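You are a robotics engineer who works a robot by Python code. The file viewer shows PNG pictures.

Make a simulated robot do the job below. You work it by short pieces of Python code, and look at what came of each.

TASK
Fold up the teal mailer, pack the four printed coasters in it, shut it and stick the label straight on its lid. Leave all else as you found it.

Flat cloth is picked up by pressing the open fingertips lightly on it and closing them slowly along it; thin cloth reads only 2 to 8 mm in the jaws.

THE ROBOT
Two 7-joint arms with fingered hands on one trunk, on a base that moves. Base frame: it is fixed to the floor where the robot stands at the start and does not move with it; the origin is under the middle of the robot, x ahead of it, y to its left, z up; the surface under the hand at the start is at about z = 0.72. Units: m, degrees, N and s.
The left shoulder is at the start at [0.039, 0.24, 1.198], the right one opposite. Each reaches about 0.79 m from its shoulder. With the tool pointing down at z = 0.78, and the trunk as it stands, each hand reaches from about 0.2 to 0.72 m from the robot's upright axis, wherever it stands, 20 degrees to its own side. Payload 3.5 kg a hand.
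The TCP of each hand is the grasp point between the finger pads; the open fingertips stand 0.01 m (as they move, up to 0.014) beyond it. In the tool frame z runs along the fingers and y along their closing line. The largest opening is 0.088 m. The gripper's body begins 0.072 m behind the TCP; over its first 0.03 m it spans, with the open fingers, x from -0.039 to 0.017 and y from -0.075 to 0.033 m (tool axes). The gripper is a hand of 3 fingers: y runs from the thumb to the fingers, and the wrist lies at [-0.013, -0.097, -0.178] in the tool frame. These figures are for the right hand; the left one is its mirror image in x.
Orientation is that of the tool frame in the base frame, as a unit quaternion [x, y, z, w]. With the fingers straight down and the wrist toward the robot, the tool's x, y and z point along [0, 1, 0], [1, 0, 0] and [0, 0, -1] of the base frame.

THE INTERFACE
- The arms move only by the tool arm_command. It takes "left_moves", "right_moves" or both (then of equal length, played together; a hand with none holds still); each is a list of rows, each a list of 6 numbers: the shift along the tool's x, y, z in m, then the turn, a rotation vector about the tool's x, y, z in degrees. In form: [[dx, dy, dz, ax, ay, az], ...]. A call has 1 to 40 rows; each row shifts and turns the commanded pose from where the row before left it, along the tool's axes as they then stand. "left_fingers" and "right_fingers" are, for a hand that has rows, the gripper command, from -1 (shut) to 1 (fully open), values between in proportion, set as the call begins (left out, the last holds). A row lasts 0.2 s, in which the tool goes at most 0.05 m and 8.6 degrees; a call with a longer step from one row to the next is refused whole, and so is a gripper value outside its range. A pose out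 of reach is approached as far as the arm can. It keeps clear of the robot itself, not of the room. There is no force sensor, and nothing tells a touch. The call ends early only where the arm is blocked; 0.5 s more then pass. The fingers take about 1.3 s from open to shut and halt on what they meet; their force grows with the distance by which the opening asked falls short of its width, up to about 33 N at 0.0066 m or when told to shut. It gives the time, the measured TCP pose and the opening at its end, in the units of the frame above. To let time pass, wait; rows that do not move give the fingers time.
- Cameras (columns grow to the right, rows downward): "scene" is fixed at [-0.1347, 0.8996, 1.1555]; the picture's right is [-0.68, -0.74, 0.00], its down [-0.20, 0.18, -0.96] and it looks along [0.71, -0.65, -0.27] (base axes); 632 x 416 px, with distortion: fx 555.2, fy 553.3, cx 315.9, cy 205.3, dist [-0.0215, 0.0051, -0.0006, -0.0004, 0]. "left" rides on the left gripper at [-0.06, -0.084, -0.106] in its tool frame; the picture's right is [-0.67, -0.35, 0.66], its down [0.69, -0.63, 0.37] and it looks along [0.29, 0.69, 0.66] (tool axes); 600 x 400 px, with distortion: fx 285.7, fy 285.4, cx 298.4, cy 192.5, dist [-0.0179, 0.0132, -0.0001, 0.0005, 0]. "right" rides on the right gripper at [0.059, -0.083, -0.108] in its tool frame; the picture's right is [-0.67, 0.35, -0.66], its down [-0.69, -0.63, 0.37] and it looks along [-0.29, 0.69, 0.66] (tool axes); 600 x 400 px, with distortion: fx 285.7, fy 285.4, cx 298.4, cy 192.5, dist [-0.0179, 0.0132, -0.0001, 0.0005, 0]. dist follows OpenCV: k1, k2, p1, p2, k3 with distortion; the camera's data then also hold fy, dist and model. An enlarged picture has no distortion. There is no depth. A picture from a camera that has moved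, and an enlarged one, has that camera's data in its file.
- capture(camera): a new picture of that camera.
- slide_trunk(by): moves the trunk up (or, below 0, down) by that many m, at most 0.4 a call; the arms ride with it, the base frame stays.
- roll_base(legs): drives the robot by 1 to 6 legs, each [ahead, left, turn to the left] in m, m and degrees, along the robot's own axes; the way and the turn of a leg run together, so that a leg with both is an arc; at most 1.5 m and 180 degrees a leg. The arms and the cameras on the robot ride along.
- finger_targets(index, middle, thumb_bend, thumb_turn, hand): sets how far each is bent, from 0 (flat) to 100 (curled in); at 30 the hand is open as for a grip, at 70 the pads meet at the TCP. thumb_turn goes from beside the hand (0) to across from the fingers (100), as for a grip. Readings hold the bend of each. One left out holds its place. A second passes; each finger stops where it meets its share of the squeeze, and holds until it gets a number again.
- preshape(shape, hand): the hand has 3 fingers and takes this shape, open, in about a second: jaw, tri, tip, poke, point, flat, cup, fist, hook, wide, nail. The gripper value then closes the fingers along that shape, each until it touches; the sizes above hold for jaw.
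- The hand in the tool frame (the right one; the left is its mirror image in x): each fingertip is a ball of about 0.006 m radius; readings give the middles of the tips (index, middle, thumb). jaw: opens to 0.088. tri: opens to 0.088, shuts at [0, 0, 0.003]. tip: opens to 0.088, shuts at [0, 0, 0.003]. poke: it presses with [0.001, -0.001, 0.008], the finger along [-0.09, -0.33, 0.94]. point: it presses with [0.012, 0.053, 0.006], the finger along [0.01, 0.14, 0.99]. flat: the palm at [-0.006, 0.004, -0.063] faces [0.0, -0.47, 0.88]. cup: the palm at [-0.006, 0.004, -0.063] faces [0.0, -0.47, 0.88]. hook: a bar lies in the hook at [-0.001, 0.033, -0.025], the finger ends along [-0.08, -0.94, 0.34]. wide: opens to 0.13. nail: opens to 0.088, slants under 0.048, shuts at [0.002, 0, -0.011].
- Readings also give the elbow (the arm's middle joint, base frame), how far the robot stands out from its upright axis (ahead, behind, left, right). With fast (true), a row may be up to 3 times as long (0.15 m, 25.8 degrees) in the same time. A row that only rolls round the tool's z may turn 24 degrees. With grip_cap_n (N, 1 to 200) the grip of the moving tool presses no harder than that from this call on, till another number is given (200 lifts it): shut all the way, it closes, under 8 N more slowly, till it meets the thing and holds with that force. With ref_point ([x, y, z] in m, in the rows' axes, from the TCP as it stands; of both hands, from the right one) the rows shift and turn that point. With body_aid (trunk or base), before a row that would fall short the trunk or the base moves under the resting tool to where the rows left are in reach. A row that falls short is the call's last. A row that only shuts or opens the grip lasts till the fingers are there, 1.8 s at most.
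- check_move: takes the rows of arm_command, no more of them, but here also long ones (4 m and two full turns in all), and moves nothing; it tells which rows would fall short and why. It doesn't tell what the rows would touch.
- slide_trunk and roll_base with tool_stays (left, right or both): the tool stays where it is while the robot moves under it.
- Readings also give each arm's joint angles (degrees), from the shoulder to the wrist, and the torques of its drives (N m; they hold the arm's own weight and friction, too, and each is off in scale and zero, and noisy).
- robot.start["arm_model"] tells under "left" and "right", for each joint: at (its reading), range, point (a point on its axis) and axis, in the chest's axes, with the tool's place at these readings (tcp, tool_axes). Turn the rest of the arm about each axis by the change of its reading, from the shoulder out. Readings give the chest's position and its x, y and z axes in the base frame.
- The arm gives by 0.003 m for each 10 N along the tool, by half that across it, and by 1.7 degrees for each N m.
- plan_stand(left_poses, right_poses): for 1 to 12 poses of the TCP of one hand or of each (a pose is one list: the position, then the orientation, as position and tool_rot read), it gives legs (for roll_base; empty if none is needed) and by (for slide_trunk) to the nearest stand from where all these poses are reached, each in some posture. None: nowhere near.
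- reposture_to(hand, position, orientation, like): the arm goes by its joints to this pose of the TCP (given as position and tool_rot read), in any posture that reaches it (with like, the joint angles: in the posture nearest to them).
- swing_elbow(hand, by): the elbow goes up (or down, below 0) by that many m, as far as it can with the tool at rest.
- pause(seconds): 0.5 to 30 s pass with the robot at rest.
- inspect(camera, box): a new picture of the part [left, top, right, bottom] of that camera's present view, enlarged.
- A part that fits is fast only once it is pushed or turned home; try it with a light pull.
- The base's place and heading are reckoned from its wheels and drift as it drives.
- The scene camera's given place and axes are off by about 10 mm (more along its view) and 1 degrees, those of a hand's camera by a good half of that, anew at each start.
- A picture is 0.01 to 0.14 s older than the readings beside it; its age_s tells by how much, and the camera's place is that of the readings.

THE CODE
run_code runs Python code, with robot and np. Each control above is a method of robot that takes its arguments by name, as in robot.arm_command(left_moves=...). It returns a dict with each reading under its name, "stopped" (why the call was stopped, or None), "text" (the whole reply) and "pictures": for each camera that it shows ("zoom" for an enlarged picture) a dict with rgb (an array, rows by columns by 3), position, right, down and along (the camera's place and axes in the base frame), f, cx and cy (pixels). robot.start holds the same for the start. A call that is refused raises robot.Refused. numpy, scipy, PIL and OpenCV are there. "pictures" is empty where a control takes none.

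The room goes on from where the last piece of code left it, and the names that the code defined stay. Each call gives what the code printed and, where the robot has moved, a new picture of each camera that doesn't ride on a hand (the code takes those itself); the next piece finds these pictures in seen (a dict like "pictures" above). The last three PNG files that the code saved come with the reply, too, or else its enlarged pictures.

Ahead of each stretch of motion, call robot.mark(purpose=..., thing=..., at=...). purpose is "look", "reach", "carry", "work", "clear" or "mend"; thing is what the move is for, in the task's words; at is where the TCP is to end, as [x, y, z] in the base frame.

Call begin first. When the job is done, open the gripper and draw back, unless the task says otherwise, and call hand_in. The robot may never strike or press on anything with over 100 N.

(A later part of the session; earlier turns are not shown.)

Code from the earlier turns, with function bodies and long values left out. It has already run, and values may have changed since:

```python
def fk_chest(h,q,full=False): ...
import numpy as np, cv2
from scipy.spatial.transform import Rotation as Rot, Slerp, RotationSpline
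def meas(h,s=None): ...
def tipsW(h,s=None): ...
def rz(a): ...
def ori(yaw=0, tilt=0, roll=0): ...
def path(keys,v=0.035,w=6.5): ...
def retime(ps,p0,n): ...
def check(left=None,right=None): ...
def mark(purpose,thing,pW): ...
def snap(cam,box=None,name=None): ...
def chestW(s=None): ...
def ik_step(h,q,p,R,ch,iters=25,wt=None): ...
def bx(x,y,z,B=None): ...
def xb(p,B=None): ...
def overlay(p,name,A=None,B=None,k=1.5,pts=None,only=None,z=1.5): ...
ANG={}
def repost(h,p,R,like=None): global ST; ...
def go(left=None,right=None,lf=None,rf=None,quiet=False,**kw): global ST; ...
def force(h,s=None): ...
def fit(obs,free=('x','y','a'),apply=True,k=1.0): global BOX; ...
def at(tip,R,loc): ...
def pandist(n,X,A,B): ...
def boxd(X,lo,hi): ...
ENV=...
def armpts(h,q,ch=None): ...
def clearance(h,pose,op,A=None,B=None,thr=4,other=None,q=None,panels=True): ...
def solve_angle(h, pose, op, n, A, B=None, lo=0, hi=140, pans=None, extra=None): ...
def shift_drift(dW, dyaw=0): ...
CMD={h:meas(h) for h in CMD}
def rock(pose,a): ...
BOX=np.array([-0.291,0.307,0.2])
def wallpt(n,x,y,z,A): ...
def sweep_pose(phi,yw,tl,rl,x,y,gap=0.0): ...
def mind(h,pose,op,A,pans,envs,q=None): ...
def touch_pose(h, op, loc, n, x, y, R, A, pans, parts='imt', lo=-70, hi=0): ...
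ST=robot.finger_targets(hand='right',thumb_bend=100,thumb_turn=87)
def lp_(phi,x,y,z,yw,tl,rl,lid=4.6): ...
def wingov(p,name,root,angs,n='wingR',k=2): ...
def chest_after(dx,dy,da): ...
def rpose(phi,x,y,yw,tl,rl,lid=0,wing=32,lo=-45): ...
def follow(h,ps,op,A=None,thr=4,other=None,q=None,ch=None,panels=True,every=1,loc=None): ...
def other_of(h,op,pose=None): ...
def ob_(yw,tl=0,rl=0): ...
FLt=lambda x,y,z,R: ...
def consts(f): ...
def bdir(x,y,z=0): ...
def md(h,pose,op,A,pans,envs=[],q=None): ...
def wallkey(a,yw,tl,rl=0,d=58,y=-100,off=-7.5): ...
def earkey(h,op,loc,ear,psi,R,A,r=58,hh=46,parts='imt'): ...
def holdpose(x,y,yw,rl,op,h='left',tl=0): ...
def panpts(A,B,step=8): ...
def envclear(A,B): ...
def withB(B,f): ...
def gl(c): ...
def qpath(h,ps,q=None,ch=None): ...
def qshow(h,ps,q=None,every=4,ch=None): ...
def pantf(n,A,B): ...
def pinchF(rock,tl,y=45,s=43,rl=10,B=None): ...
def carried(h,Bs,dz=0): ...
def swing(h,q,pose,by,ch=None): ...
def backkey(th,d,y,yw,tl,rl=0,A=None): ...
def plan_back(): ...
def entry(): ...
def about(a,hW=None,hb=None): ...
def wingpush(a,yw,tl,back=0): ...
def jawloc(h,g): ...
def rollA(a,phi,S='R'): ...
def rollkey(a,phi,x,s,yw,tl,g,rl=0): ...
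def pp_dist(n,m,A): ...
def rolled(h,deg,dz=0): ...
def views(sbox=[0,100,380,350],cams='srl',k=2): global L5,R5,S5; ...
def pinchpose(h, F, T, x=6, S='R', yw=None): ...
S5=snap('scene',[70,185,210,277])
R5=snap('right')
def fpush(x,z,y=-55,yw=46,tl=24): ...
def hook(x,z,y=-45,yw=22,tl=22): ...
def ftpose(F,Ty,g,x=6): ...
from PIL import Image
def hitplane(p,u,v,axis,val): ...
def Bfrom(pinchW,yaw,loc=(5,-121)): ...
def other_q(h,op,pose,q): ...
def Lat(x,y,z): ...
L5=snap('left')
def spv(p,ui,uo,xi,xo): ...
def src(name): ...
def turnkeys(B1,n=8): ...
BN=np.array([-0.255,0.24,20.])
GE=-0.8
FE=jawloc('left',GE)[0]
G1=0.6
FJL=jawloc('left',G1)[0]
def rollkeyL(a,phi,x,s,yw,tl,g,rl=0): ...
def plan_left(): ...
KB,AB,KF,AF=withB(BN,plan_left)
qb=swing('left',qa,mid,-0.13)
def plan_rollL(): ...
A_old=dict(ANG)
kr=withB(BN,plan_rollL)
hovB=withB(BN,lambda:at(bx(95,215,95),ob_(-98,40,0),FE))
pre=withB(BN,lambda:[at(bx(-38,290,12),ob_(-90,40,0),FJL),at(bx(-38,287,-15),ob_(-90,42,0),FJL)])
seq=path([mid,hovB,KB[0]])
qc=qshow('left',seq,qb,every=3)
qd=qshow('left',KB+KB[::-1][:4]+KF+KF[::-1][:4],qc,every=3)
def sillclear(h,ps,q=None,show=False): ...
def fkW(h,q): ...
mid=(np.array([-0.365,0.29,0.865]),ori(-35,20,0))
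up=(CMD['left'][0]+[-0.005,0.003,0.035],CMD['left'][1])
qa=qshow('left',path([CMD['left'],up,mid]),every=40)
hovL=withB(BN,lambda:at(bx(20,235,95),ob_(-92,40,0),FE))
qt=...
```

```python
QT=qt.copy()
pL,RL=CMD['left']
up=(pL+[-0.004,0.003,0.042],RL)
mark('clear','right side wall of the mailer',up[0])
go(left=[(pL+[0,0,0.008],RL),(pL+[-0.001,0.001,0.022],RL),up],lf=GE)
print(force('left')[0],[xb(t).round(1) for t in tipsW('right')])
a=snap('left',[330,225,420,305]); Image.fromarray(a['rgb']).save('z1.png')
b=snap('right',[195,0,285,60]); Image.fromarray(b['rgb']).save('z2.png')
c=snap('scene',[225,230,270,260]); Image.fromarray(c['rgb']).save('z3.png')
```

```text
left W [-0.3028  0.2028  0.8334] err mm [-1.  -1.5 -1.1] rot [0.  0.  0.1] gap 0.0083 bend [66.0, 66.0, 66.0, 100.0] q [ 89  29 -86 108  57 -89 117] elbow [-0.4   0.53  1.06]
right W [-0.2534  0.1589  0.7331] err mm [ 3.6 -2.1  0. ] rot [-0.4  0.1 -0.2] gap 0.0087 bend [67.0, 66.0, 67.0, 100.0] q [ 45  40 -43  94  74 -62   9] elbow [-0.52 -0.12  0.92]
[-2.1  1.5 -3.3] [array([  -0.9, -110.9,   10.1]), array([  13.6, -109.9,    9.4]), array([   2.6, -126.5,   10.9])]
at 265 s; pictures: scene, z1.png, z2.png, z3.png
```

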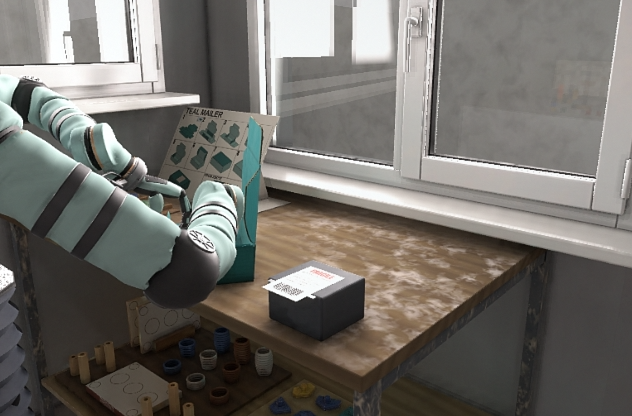

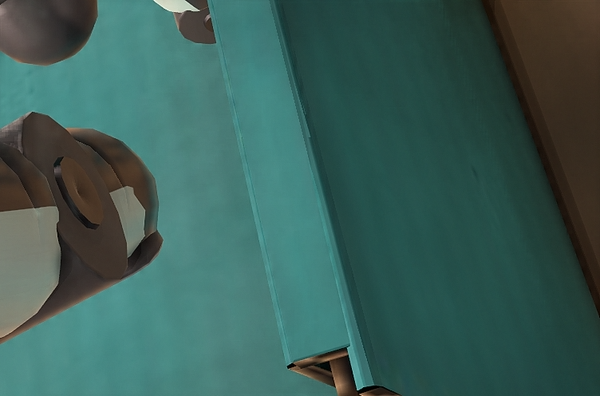

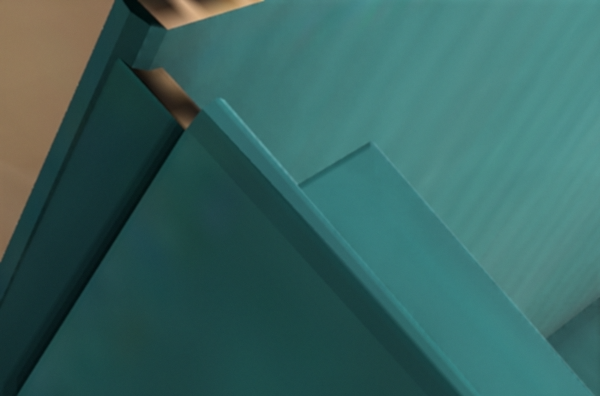

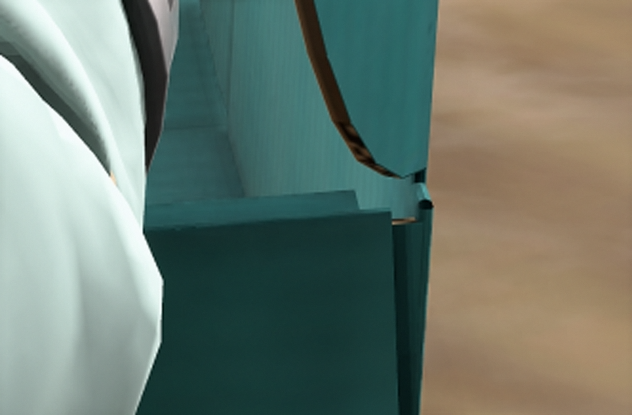

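```python
pm,Rm=meas('right'); l=xb(pm); print(l)
p1=withB(BN,lambda:bx(*l))+(CMD['right'][0]-pm)*[0.5,0.5,0]; p1[2]=CMD['right'][0][2]
R1=rz(BN[2]-BOX[2]+1)*CMD['right'][1]
PR=path([CMD['right'],(p1,R1)],v=0.02,w=4.5)
PL=path([CMD['left'],mid],v=0.02)
PL=PL+[PL[-1]]*(len(PR)-len(PL))
print(len(PR),p1)
oR=qpath('right',PR); oL=qpath('left',PL)
for i in range(0,len(PR),2):
    s=(i+1)/len(PR); Bi=BOX+(BN-BOX)*s
    print(i,np.round(oR[i][0]),envclear(ANG,Bi),'|',clearance('right',PR[i],-0.9,thr=25,q=oR[i][0],panels=False),'|',withB(Bi,lambda:clearance('left',PL[i],GE,thr=15,q=oL[i][0],other=other_q('right',-0.9,PR[i],oR[i][0]))))
_=check(left=PL,right=PR)
```

```text
[   3.50671595 -121.12785819   12.5       ]
13 [-0.2120986   0.12843138  0.7331    ]
0 [ 46.  40. -43.  91.  79. -61.   1.] card-inL:56 minX -0.326 | t-table:3 i-table:4 m-table:4 | 
2 [ 49.  40. -44.  85.  90. -63. -14.]  minX -0.327 | t-table:3 i-table:4 m-table:4 | 
4 [ 52.  39. -43.  79. 100. -68. -27.]  minX -0.324 | t-table:3 i-table:4 m-table:4 | 
6 [ 55.  37. -43.  71. 109. -75. -39.]  minX -0.320 | t-table:3 i-table:4 m-table:4 | 
8 [ 58.  34. -42.  62. 116. -83. -48.]  minX -0.327 | t-table:3 i-table:4 m-table:4 | 
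10 [ 62.  31. -42.  52. 122. -92. -57.]  minX -0.371 | t-table:3 i-table:4 m-table:4 | 
12 [  67.   27.  -42.   39.  126. -101.  -66.]  minX -0.418 | t-table:3 i-table:4 m-table:4 | 
every row is in reach
left fingertips at the last pose, as now bent (base frame): [[0.828, 0.512, 0.863], [0.843, 0.505, 0.864], [0.843, 0.526, 0.858]]
right fingertips at the last pose, as now bent (base frame): [[0.703, 0.355, 0.731], [0.711, 0.342, 0.731], [0.691, 0.345, 0.733]]
at 265 s; pictures: scene
```

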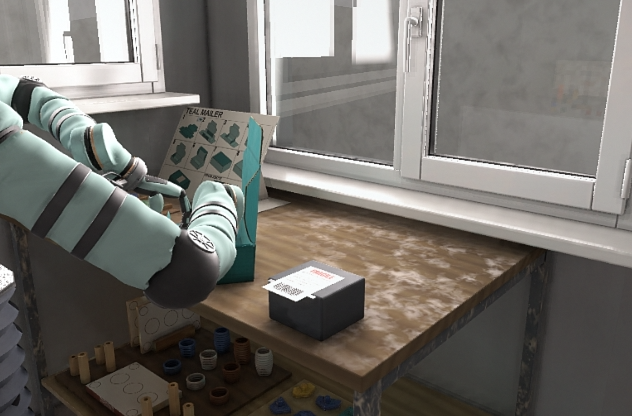

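```python
mark('carry','mailer: turn it so its left flap overhangs the table edge',p1)
go(left=PL,right=PR)
print(force('right')[0])
BOX[:]=BN
views([0,100,420,380])
```

```text
left W [-0.3664  0.2886  0.8643] err mm [-1.4 -1.4 -0.7] rot [0.3 0.2 0.2] gap 0.009 bend [66.0, 66.0, 65.0, 100.0] q [ 81  54 -89 138  31 -78 111] elbow [-0.45  0.66  1.07]
right W [-0.2082  0.1269  0.7327] err mm [ 3.9 -1.5 -0.4] rot [-0.1  0.1 -0.2] gap 0.0082 bend [66.0, 67.0, 67.0, 100.0] q [  67   26  -40   38  125 -102  -66] elbow [-0.44 -0.03  0.97]
[-0.6  0.3  1.5]
at 268 s; pictures: scene, o1.png, o2.png, o3.png
```

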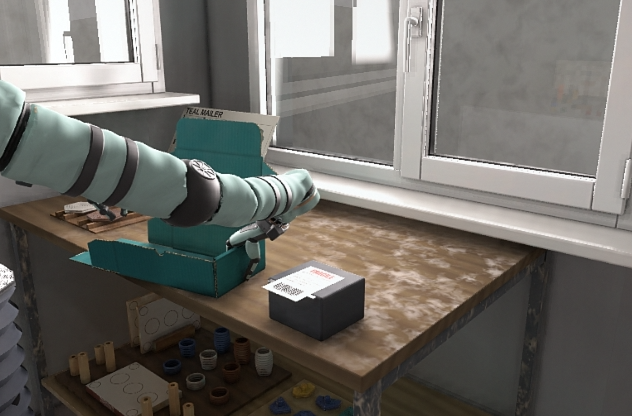

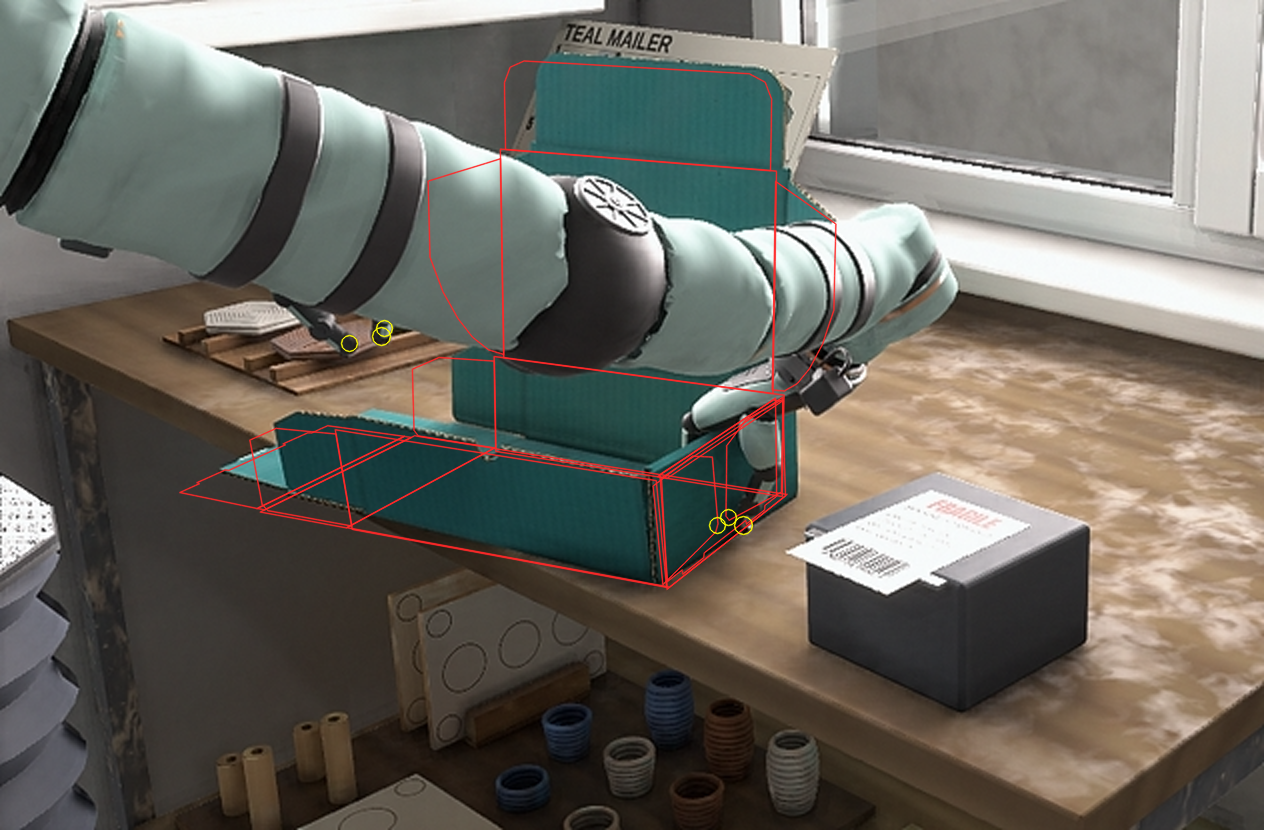

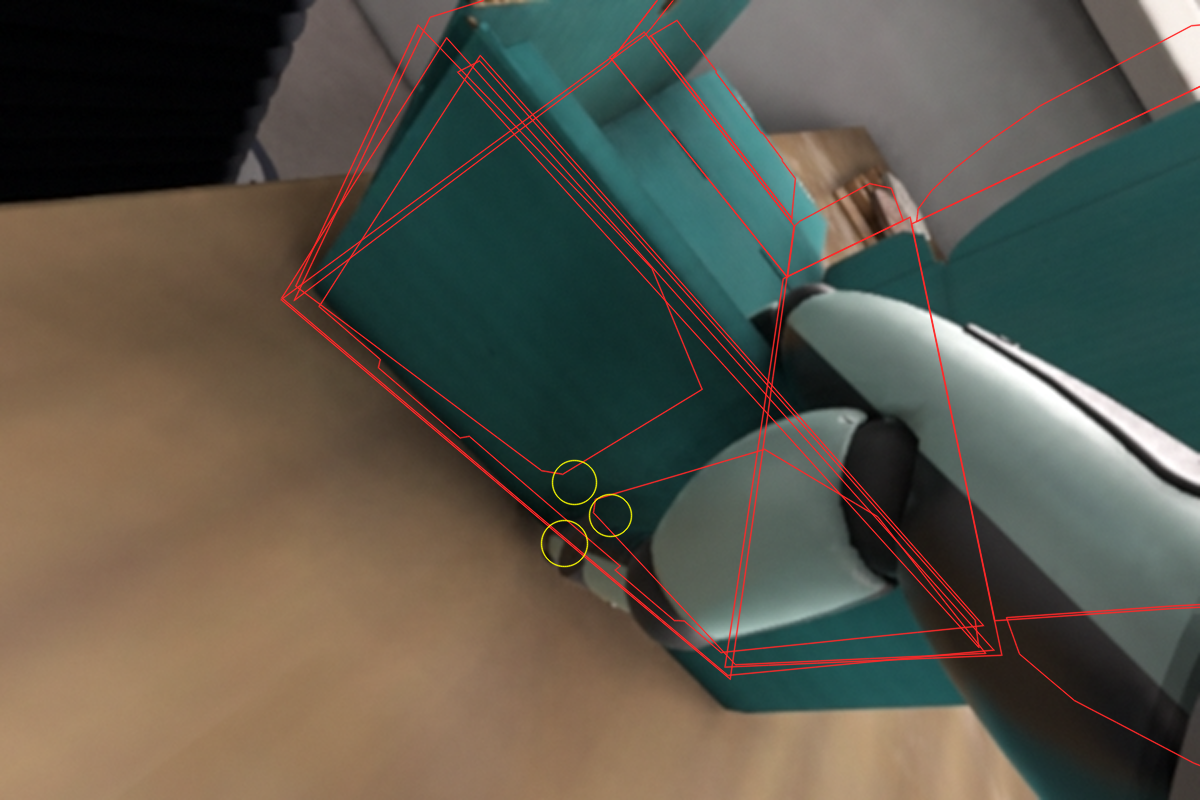

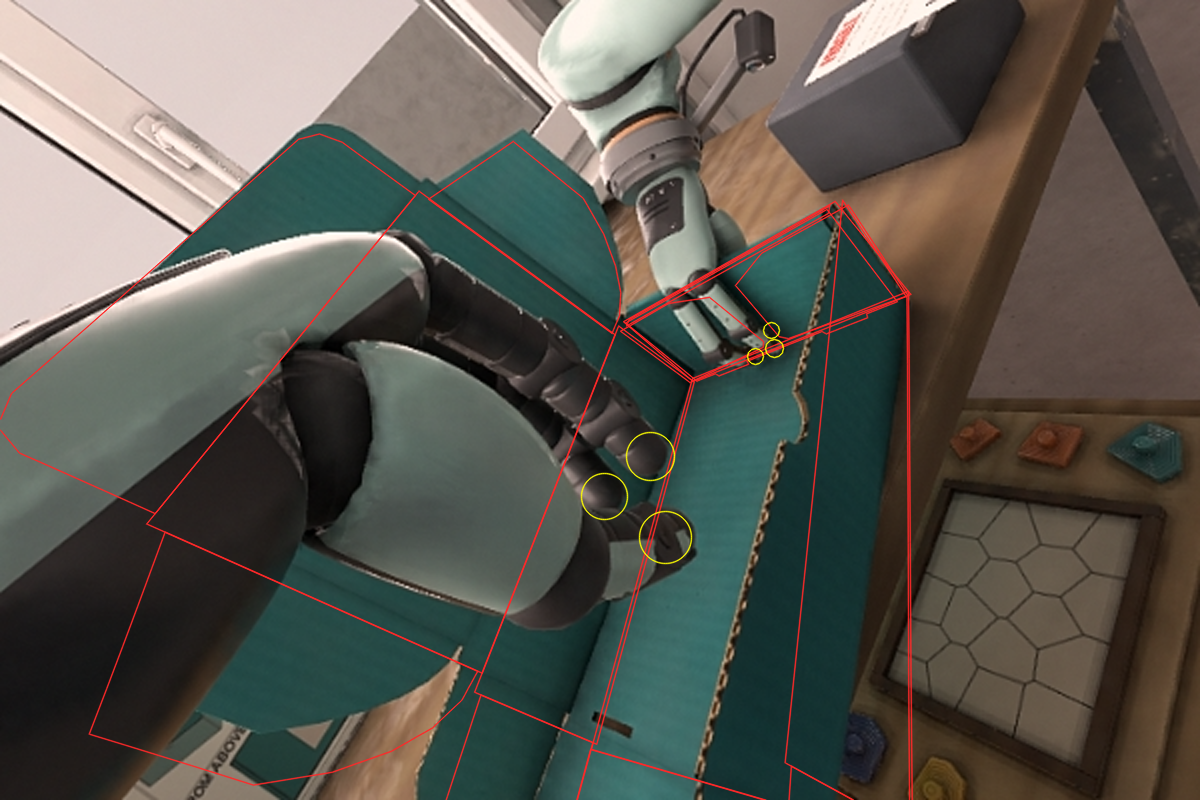

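```python
fit([(S5,'inL',(-73.5,274,1.5),(222,468)),(S5,'sideR',(-80,-124,0),(662,584)),(S5,'sideR',(80,-124,0),(798,497)),(S5,'earBL',(82,193,0),(453,418)),(R5,'sideR',(80,-124,0),(738,712)),(R5,'inL',(-73.5,274,1.5),(712,70)),(L5,'base',(-42,117,1.5),(613,724)),(L5,'sideR',(-80,-124,0),(908,292)),(S5,'earFL',(-134,195,0),(276,425))],free=('x','y','a','earFL'),k=2)
overlay(L5,'o3.png',k=2)
a=snap('left',[300,90,460,200]); overlay(a,'z1.png',k=2,pts=tipsW('right'),only=[])
c=snap('scene',[210,215,290,285]); overlay(c,'z3.png',k=1.5,pts=tipsW('right'))
```

```text
{'x': -233.6, 'y': 245.2, 'a': 13.7, 'earFL': -8.8} res mm [[7.5, -1.7], [2.7, -2.6], [5.2, -3.2], [10.0, 1.0], [1.1, 6.0], [8.7, 7.3], [55.6, 24.8], [-9.4, 8.9], [0.1, 0.2]]
at 268 s; pictures: o3.png, z1.png, z3.png
```

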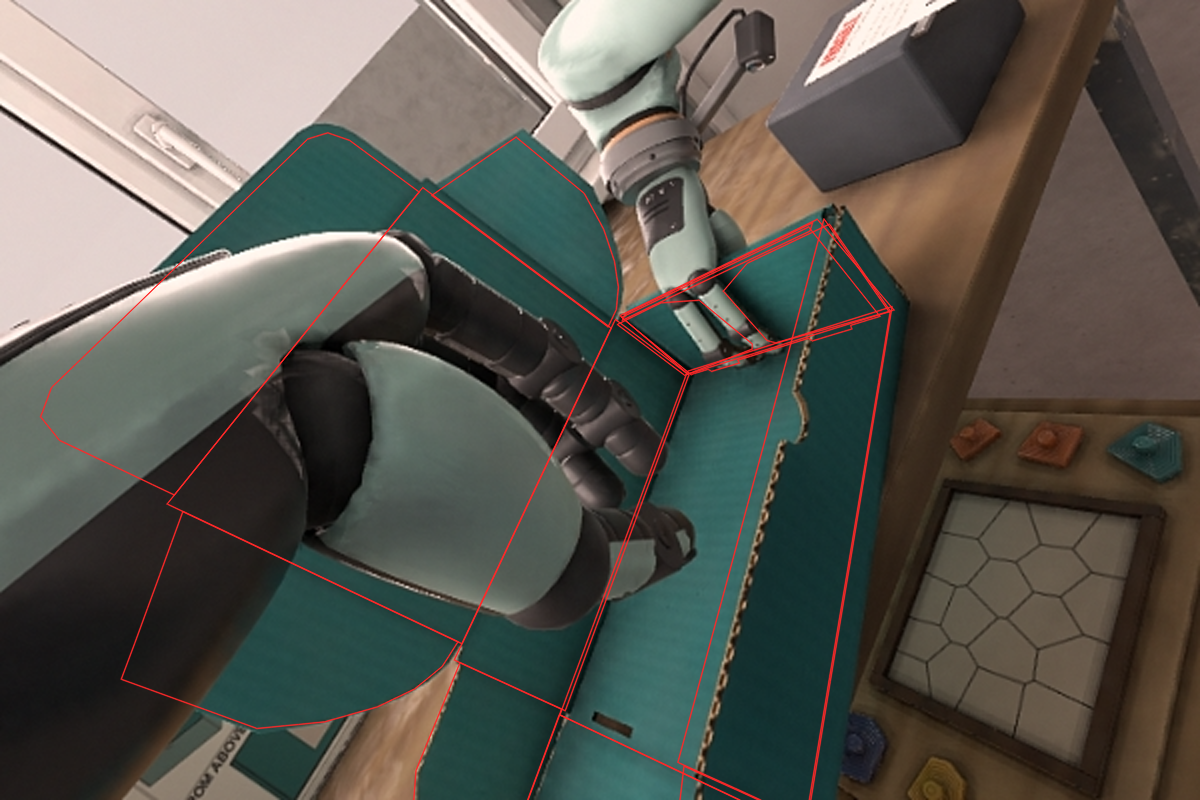

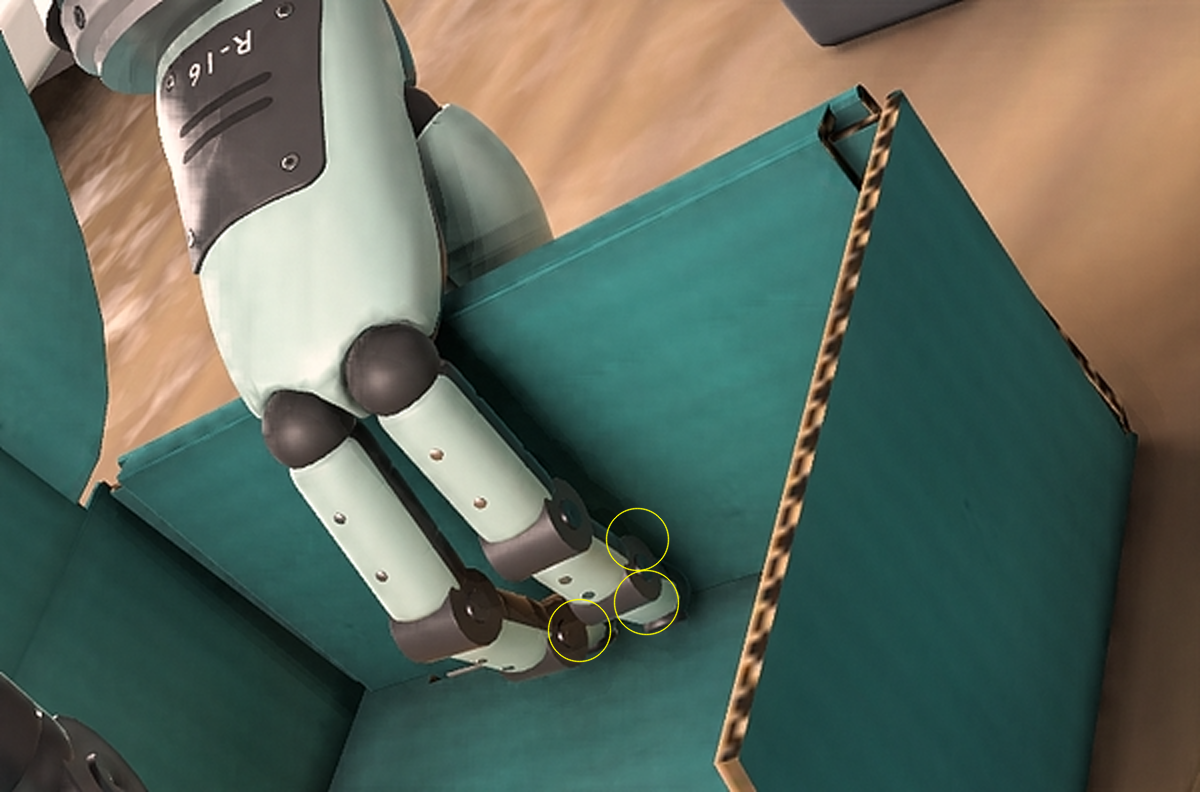

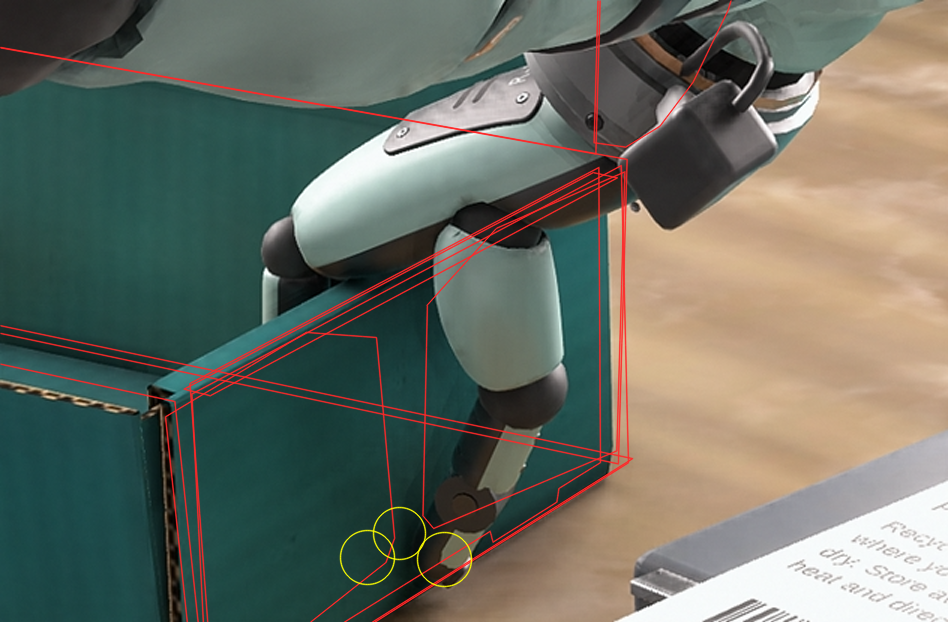

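```python
fit([(S5,'inL',(-73.5,274,1.5),(222,468)),(S5,'sideR',(-80,-124,0),(662,584)),(S5,'sideR',(80,-124,0),(798,497)),(S5,'earBL',(82,193,0),(453,418)),(R5,'sideR',(80,-124,0),(738,712)),(R5,'inL',(-73.5,274,1.5),(712,70)),(L5,'base',(42,117,1.5),(613,724)),(L5,'sideR',(-80,-124,0),(908,300)),(S5,'earFL',(-134,195,0),(276,425))],free=('x','y','a','earFL'),k=2)
overlay(L5,'o3.png',k=2); overlay(S5,'o1.png',k=2)
print([xb(t).round(1) for t in tipsW('right')])
```

```text
{'x': -240.8, 'y': 243.5, 'a': 14.2, 'earFL': -2.0} res mm [[-1.0, 1.8], [-0.9, 0.1], [1.1, -1.1], [2.7, 3.7], [-3.2, 0.5], [1.9, -2.0], [-0.6, 0.9], [-2.0, 1.2], [-0.2, -0.5]]
[array([  -2.6, -111.4,    9.8]), array([  11.8, -109.9,    9.5]), array([   3. , -127.7,   10.5])]
at 268 s; pictures: o3.png, o1.png
```

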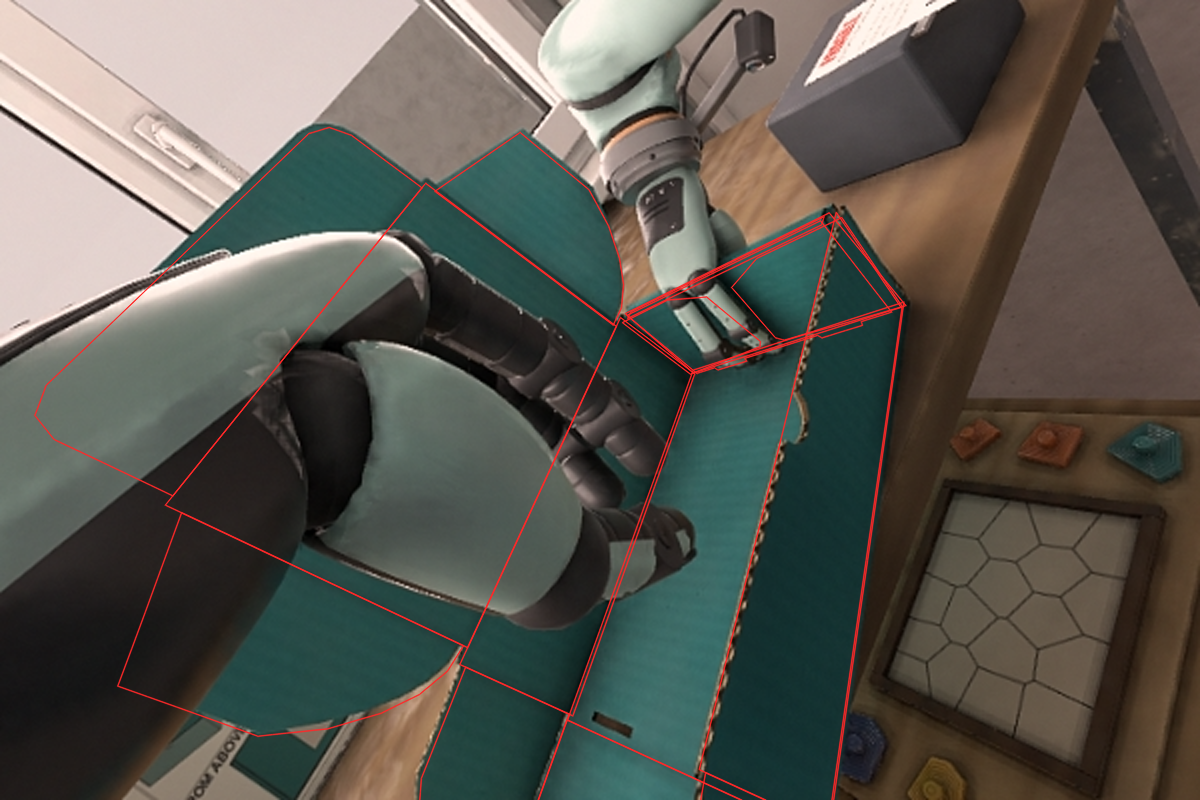

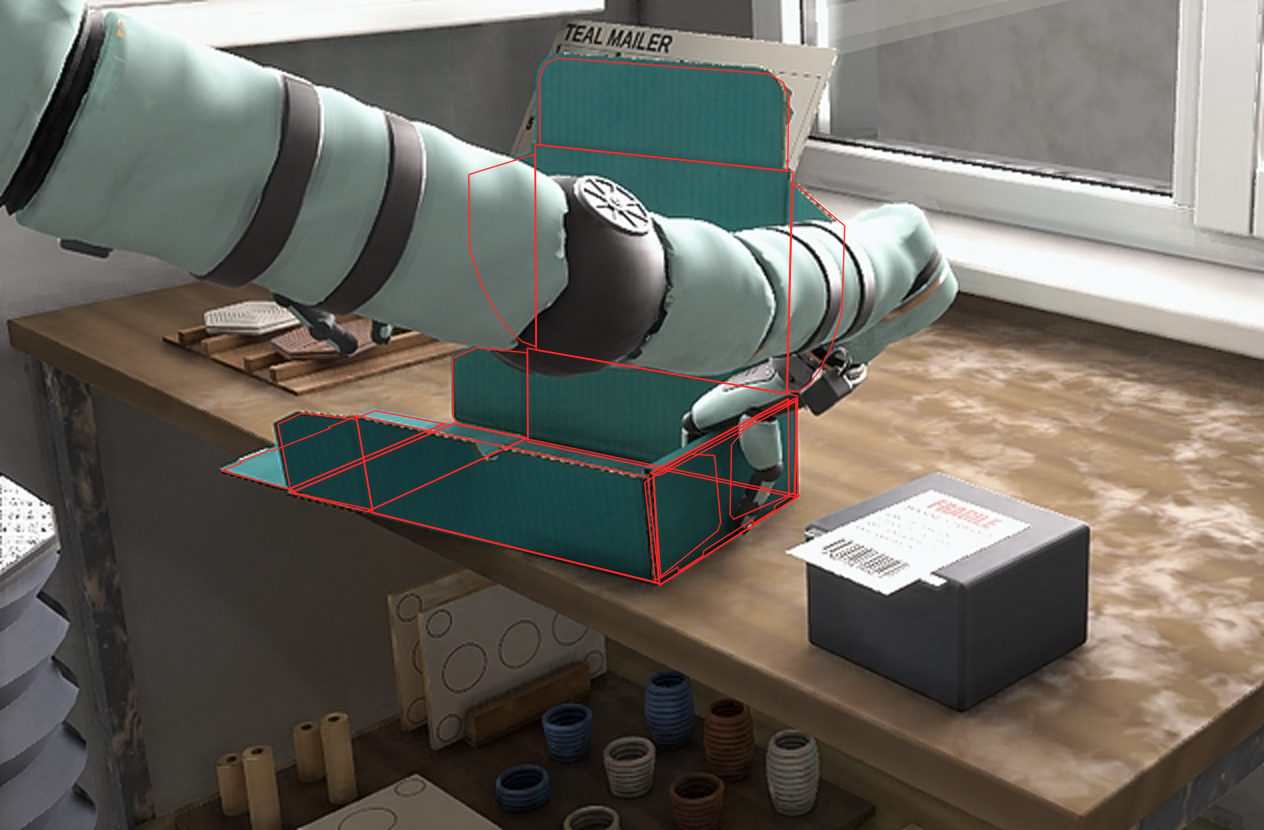

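```python
ANG['earFL']=0
def plan_left():
    KB=[];AB=[]
    for psi,yw,tl,r,hh in [(0,-82,35,62,36),(35,-82,35,60,35),(70,-84,36,58,32),(105,-86,38,58,30),(128,-88,38,58,29),(148,-90,38,58,28)]:
        p,m=earkey('left',GE,FE,'earBL',psi,ob_(yw,tl,0),dict(ANG,earFL=0),r=r,hh=hh,parts='im'); KB.append(p); AB.append(dict(ANG,earBL=psi,earFL=0))
    KF=[];AF=[]
    for psi,yw,tl,r,hh in [(0,-80,38,62,36),(35,-80,38,60,35),(70,-82,38,58,32),(105,-84,38,58,30),(128,-85,38,58,29),(148,-85,38,58,28)]:
        p,m=earkey('left',GE,FE,'earFL',psi,ob_(yw,tl,0),dict(ANG,earBL=82),r=r,hh=hh,parts='im'); KF.append(p); AF.append(dict(ANG,earFL=psi,earBL=82))
    return KB,AB,KF,AF
KB,AB,KF,AF=plan_left()
for cand in [(8,-38,15,0,0),(8,-38,25,0,0),(8,-38,15,8,0)]:
    HP,dz=holdpose(*cand[:4],1.0,h='right',tl=cand[4]); print(cand,round(dz,1),clearance('right',HP,1.0,thr=16),[md('right',HP,1.0,rollA(a_,phi,'L'),['inL'])[0] for a_,phi in [(89,30),(89,60),(89,90),(97,60),(97,90)]])
HP=holdpose(8,-38,20,0,1.0,h='right',tl=0)[0]
pR,RR=CMD['right']
KR=[CMD['right'],(pR+bdir(0,4)+[0,0,0.012],RR),(pR+bdir(0,8)+[0,0,0.06],rz(-6)*RR),(bx(-5,-95,100),ob_(68,0,0)),(bx(0,-48,85),ob_(32,0,0)),(HP[0]+[0,0,0.03],HP[1]),HP]
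PRh=path(KR,v=[0.006,0.018,0.025,0.025,0.022,0.012],w=7)
qr=follow('right',PRh,1.0,thr=8)
oth=other_q('right',1.0,HP,qr)
hovL=at(bx(20,235,95),ob_(-84,38,0),FE)
QT=ik_step('left',QT,*hovL,chestW())[0]; print(np.round(QT))
follow('left',KB,GE,A=AB,q=QT,loc=FE,thr=12,other=oth)
follow('left',KF,GE,A=AF,q=QT,loc=FE,thr=12,other=oth)
```

```text
(8, -38, 15, 0, 0) 2.0 t0-base:2 t-table:5 i0-base:1 i-table:4 m0-base:0 m5-back:12 m-table:3 [77, 47, 49, 34, 49]
(8, -38, 25, 0, 0) 2.0 t0-base:2 t-table:5 i0-base:1 i-table:4 m0-base:0 m5-back:14 m-table:3 [94, 65, 56, 52, 45]
(8, -38, 15, 8, 0) 3.2 t0-base:3 t-table:6 i0-base:3 i-table:6 m0-base:0 m5-back:12 m-table:3 [90, 62, 65, 50, 56]
0 [   0 -117   14] [  67   26  -41   40  125 -101  -65]  t-table:5 i0-base:5 m0-base:5 m-table:8 palm-sideR:8 palm-spR:4 palm-inR:5 wrist-wingR:5
1 [   0 -116   19] [  67   27  -41   41  125 -101  -64]  wrist-wingR:5
2 [   0 -115   24] [  67   27  -41   43  125 -102  -63]  wrist-wingR:5
3 [   0 -113   38] [  66   29  -41   47  126 -102  -59]  wrist-wingR:7
4 [   0 -112   57] [  66   32  -41   53  126 -101  -54]  
5 [   0 -111   72] [ 66  34 -41  57 126 -99 -49]  
6 [  -1 -108   82] [ 65  36 -41  62 124 -96 -44]  
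7 [  -3 -104   91] [ 64  38 -41  68 121 -92 -38]  
8 [  -4 -100   98] [ 63  40 -42  74 116 -87 -30]  
9 [ -5 -95 100] [ 62  41 -43  78 112 -83 -23]  
10 [ -5 -89 100] [ 61  42 -43  82 107 -78 -16]  
11 [ -4 -81  98] [ 61  42 -44  85 100 -75  -8]  
12 [ -4 -71  96] [ 60  42 -46  89  94 -72   2]  
13 [ -3 -62  93] [ 60  42 -47  91  87 -70  12]  
14 [ -1 -54  89] [ 60  41 -48  93  80 -70  22]  
15 [  0 -48  85] [ 60  40 -49  94  75 -71  31]  
16 [  3 -43  74] [ 59  38 -50  94  69 -71  38]  
17 [  6 -40  57] [ 58  36 -51  92  63 -71  44]  
18 [  8 -38  42] [ 57  34 -51  91  60 -70  45]  
19 [  8 -38  31] [ 56  34 -52  89  59 -68  44]  
20 [  8 -38  21] [ 55  33 -52  88  57 -67  43]  
21 [  8 -38  12] [ 55  33 -52  87  57 -66  43]  t0-base:2 t-table:5 i0-base:1 i-table:4 m0-base:0 m-table:3
[ 24.  52. -17.  90. -71.  62.  82.]
0 [103 182  35] [ 43  39 -26  59 -74  66  72]  t0-earBL:10 i9-earBL:-0
1 [ 61 178  38] [ 35  42 -26  74 -76  59  80]  i8-earBL:-1 m9-earBL:10
2 [ 32 149  38] [ 33  41 -27  80 -77  55  83]  i0-earBL:-0 m10-earBL:2
3 [ 24 114  37] [ 35  36 -29  78 -77  55  82]  i0-earBL:3 m5-earBL:-0
4 [30 93 35] [ 39  34 -30  73 -77  57  80]  i0-earBL:8 m0-earBL:-1
5 [41 78 33] [ 43  31 -32  66 -77  60  76]  t0-base:11 i0-earBL:11 m0-earBL:-0
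0 [-99 182  36] [  7  47 -23 110 -79  40  92]  m8-earFL:-0
1 [-59 177  38] [ 13  45 -23 103 -78  43  91]  i0-earFL:11 m8-earFL:-1
2 [-31 149  37] [ 21  42 -26  96 -79  46  90]  i0-earFL:4 m8-earFL:-1
3 [-24 114  36] [ 27  39 -30  92 -80  46  91]  i0-earFL:-1 m5-earFL:3
4 [-29  94  35] [ 28  37 -32  91 -82  44  93]  i0-earFL:-0 m0-earFL:9
5 [-40  78  33] [ 29  36 -33  92 -84  42  96]  t0-base:10 t0-earFL:11 i0-earFL:-1 m0-earFL:12
at 268 s; pictures: none, as the robot has not moved
```

```python
HP=holdpose(4,-38,20,0,1.0,h='right',tl=0)[0]
PRa=[CMD['right']]*2+PRh[:16]
_=check(right=PRa)
mark('reach','mailer: let go of its right wall and hold its floor down',HP[0])
go(right=PRa,rf=1.0,grip_cap_n=200)
a=snap('left',[300,90,460,200]); Image.fromarray(a['rgb']).save('z1.png')
views([0,100,420,380],'sr')
```

```text
every row is in reach
right fingertips at the last pose, as now bent (base frame): [[0.774, 0.37, 0.803], [0.765, 0.358, 0.803], [0.757, 0.376, 0.805]]
left W [-0.3664  0.2886  0.8643] err mm [-1.4 -1.4 -0.7] rot [0.3 0.2 0.2] gap 0.009 bend [66.0, 66.0, 65.0, 100.0] q [ 82  54 -90 137  30 -78 112] elbow [-0.44  0.66  1.08]
right W [-0.2255  0.1973  0.8049] err mm [ 3.6  0.3 -0.7] rot [-0.2  0.2 -0. ] gap 0.0865 bend [30.0, 30.0, 30.0, 97.0] q [ 60  40 -50  93  75 -70  30] elbow [-0.47 -0.1   0.97]
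at 274 s; pictures: scene, z1.png, o1.png, o2.png
```

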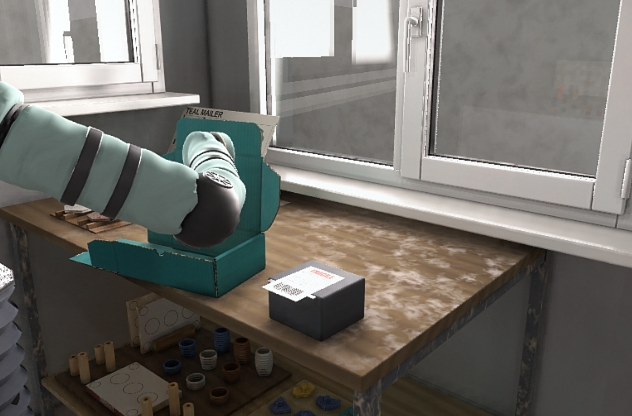

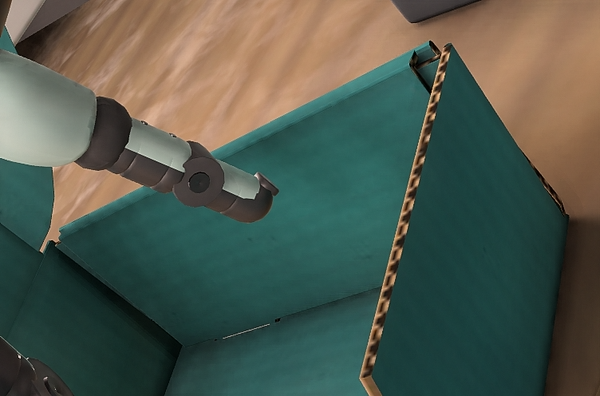

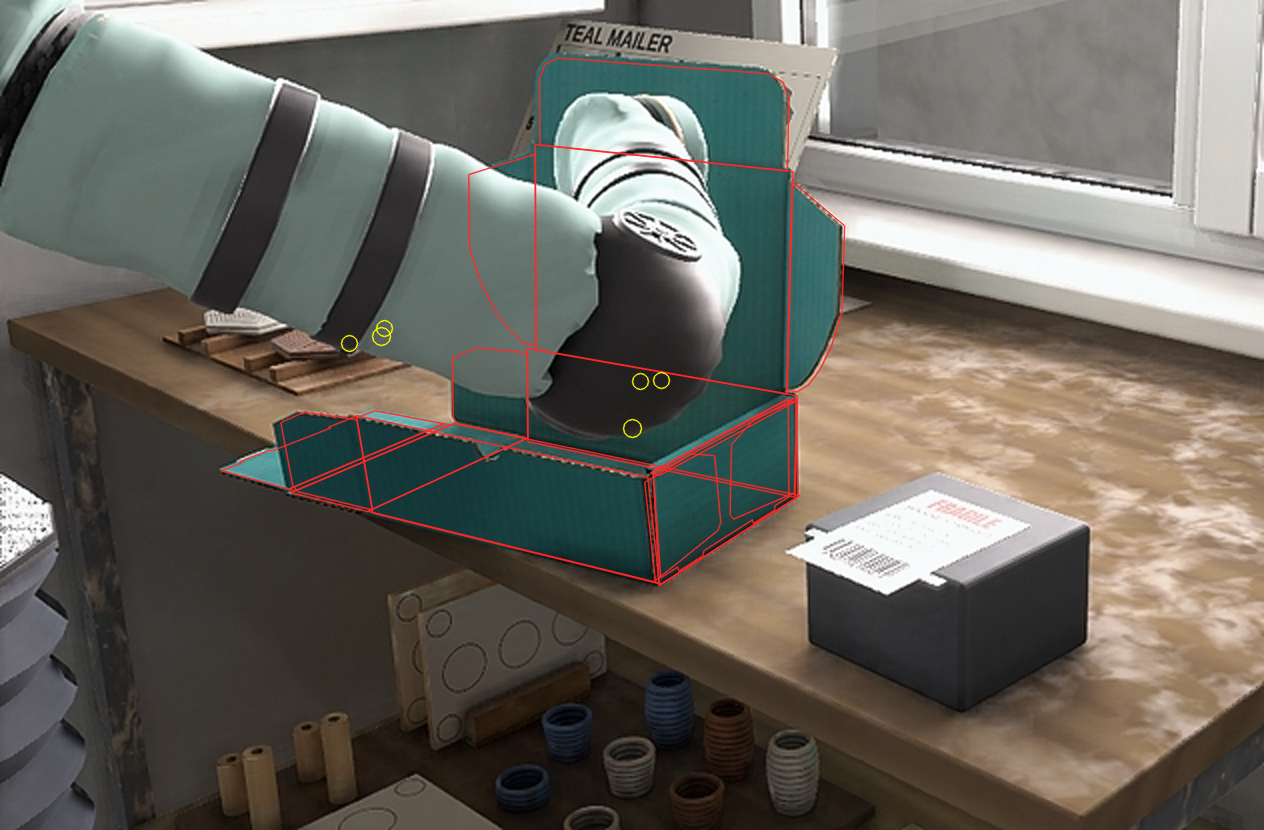

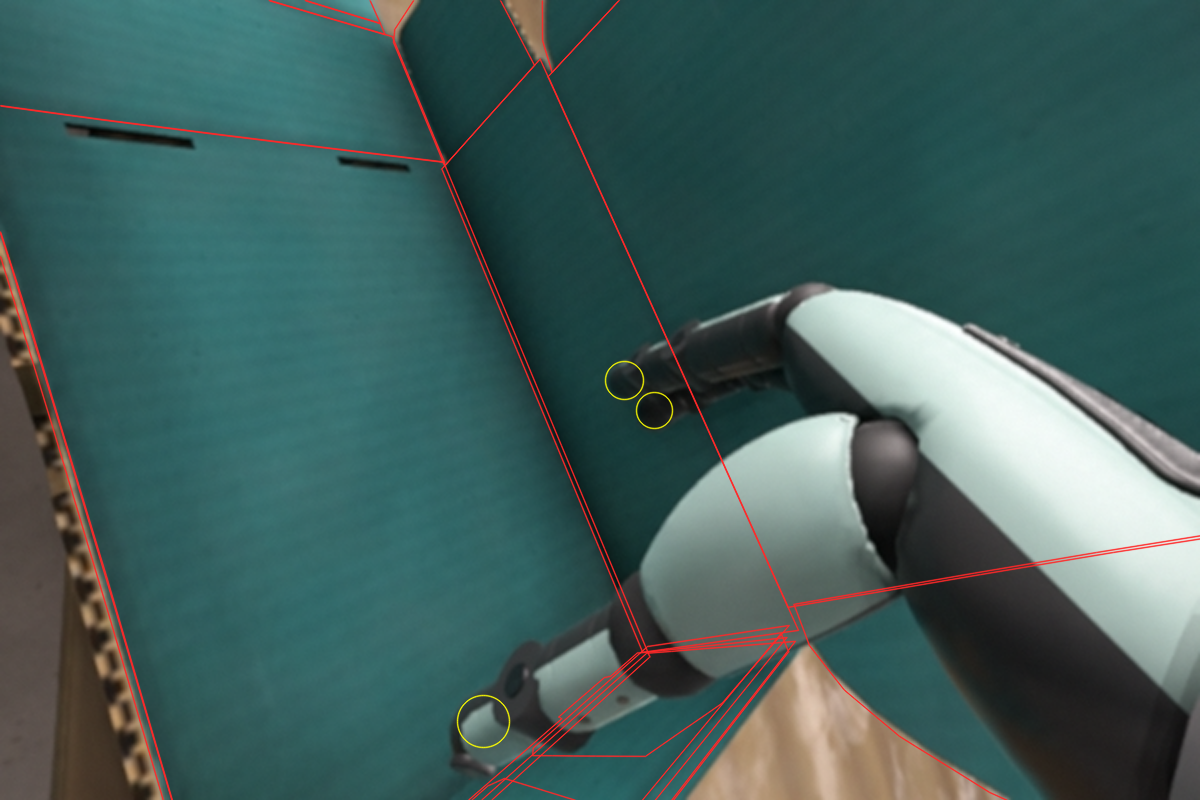

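```python
HPc=(HP[0]-[0,0,0.010],HP[1])
PRh2=path([CMD['right'],(HP[0]+[0,0,0.03],HP[1]),HP,HPc],v=[0.022,0.012,0.005])
qr=qpath('right',PRh2)[-1][0]; oth=other_q('right',1.0,HP,qr)
def testjoint(qa,qt,op=GE):
    for s in np.linspace(0,1,11):
        q=qa+(qt-qa)*s; p,R,pts=fkW('left',q); A_=armpts('left',q); H=other_q('left',op,(p,R),q)
        dmin=min(((np.linalg.norm(X[:,None]-X2[None],axis=-1)-r[:,None]-r2[None]).min()*1000,k,k2) for k,(X,r) in H.items() for k2,(X2,r2) in oth.items())
        print(round(s,1),p.round(3),pts[3].round(2),'sill %.0f'%(1000*min((boxd(X,*ENV['sill2'])-r).min() for X,r in A_.values())),'other %.0f %s %s'%dmin,clearance('left',(p,R),op,thr=25,q=q))
testjoint(np.array(ST['left_joint angles']),QT)
mid2=(np.array([-0.36,0.35,0.85]),ori(-42,24,0))
qa=qpath('left',path([CMD['left'],mid2]))[-1][0]; print(np.round(qa))
testjoint(qa,QT)
```

```text
0.0 [-0.367  0.287  0.865] [-0.44  0.66  1.07] sill 140 other 57 i cam 
0.1 [-0.346  0.257  0.886] [-0.45  0.66  1.05] sill 128 other 39 i cam 
0.2 [-0.324  0.24   0.909] [-0.46  0.67  1.03] sill 118 other 37 i fore 
0.3 [-0.304  0.237  0.93 ] [-0.48  0.68  1.01] sill 109 other 37 i wrist 
0.4 [-0.286  0.246  0.944] [-0.49  0.69  0.99] sill 102 other 52 i wrist 
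0.5 [-0.271  0.266  0.947] [-0.51  0.69  0.98] sill 95 other 73 i wrist 
0.6 [-0.261  0.295  0.939] [-0.53  0.7   0.96] sill 89 other 96 i wrist 
0.7 [-0.255  0.331  0.919] [-0.55  0.71  0.95] sill 84 other 119 i wrist 
0.8 [-0.255  0.376  0.89 ] [-0.57  0.71  0.94] sill 81 other 154 i wrist 
0.9 [-0.265  0.427  0.853] [-0.59  0.72  0.93] sill 78 other 189 i i 
1.0 [-0.285  0.485  0.813] [-0.62  0.73  0.92] sill 75 other 241 i i 
[ 75.  70. -93. 137.   6. -50. 104.]
0.0 [-0.36  0.35  0.85] [-0.5   0.73  1.09] sill 83 other 110 i cam 
0.1 [-0.344  0.325  0.865] [-0.5   0.73  1.07] sill 74 other 86 i cam 
0.2 [-0.33   0.308  0.879] [-0.51  0.73  1.05] sill 68 other 75 i cam 
0.3 [-0.317  0.301  0.891] [-0.51  0.73  1.03] sill 64 other 77 i cam 
0.4 [-0.305  0.303  0.899] [-0.52  0.73  1.01] sill 62 other 85 i cam 
0.5 [-0.293  0.314  0.901] [-0.53  0.73  1.  ] sill 62 other 98 i cam 
0.6 [-0.283  0.334  0.895] [-0.55  0.73  0.98] sill 62 other 114 i wrist 
0.7 [-0.275  0.362  0.883] [-0.56  0.73  0.96] sill 63 other 136 i cam 
0.8 [-0.271  0.397  0.865] [-0.58  0.73  0.95] sill 66 other 165 i cam 
0.9 [-0.274  0.438  0.841] [-0.6   0.73  0.93] sill 70 other 198 i i 
1.0 [-0.285  0.485  0.813] [-0.62  0.73  0.92] sill 75 other 241 i i
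at 274 s; pictures: none, as the robot has not moved
```

```python
PL=retime(path([CMD['left'],mid2]),CMD['left'],len(PRh2))
mark('reach','mailer: hold its floor down',HP[0])
ok=go(left=PL,right=PRh2)
print(force('right')[0],[xb(t).round(1) for t in tipsW('right')])
mark('reach','mailer: left back ear',hovL[0])
repost('left',*hovL,like=QT)
views([0,100,420,380])
```

```text
left W [-0.3595  0.3485  0.8488] err mm [ 0.5 -1.5 -1.2] rot [0.3 0.2 0.4] gap 0.009 bend [66.0, 66.0, 65.0, 100.0] q [ 76  69 -93 137   8 -51 104] elbow [-0.5   0.73  1.09]
right W [-0.2233  0.2075  0.7304] err mm [ 4.3 -0.1  7.8] rot [ 0.6 -1.5  0.1] gap 0.0863 bend [30.0, 30.0, 30.0, 97.0] q [ 54  33 -52  88  55 -63  42] elbow [-0.49 -0.08  0.93]
[-4.5 -3.1 22.9] [array([ 53. , -17.3,   8.8]), array([ 57.4, -31.3,   7.7]), array([-39.6, -56.5,   7.5])]
None {}
left W [-0.2855  0.4853  0.8121] err mm [-1.1  0.4  0.5] rot [-0.2 -0.1  0. ] gap 0.009 bend [66.0, 66.0, 65.0, 100.0] q [ 25  52 -17  89 -72  63  82] elbow [-0.62  0.73  0.92]
right W [-0.2236  0.2076  0.7307] err mm [ 4.  -0.1  8.1] rot [ 0.7 -1.6  0. ] gap 0.086 bend [30.0, 30.0, 31.0, 97.0] q [ 54  33 -52  87  55 -63  42] elbow [-0.49 -0.08  0.92]
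at 279 s; pictures: scene, o1.png, o2.png, o3.png
```

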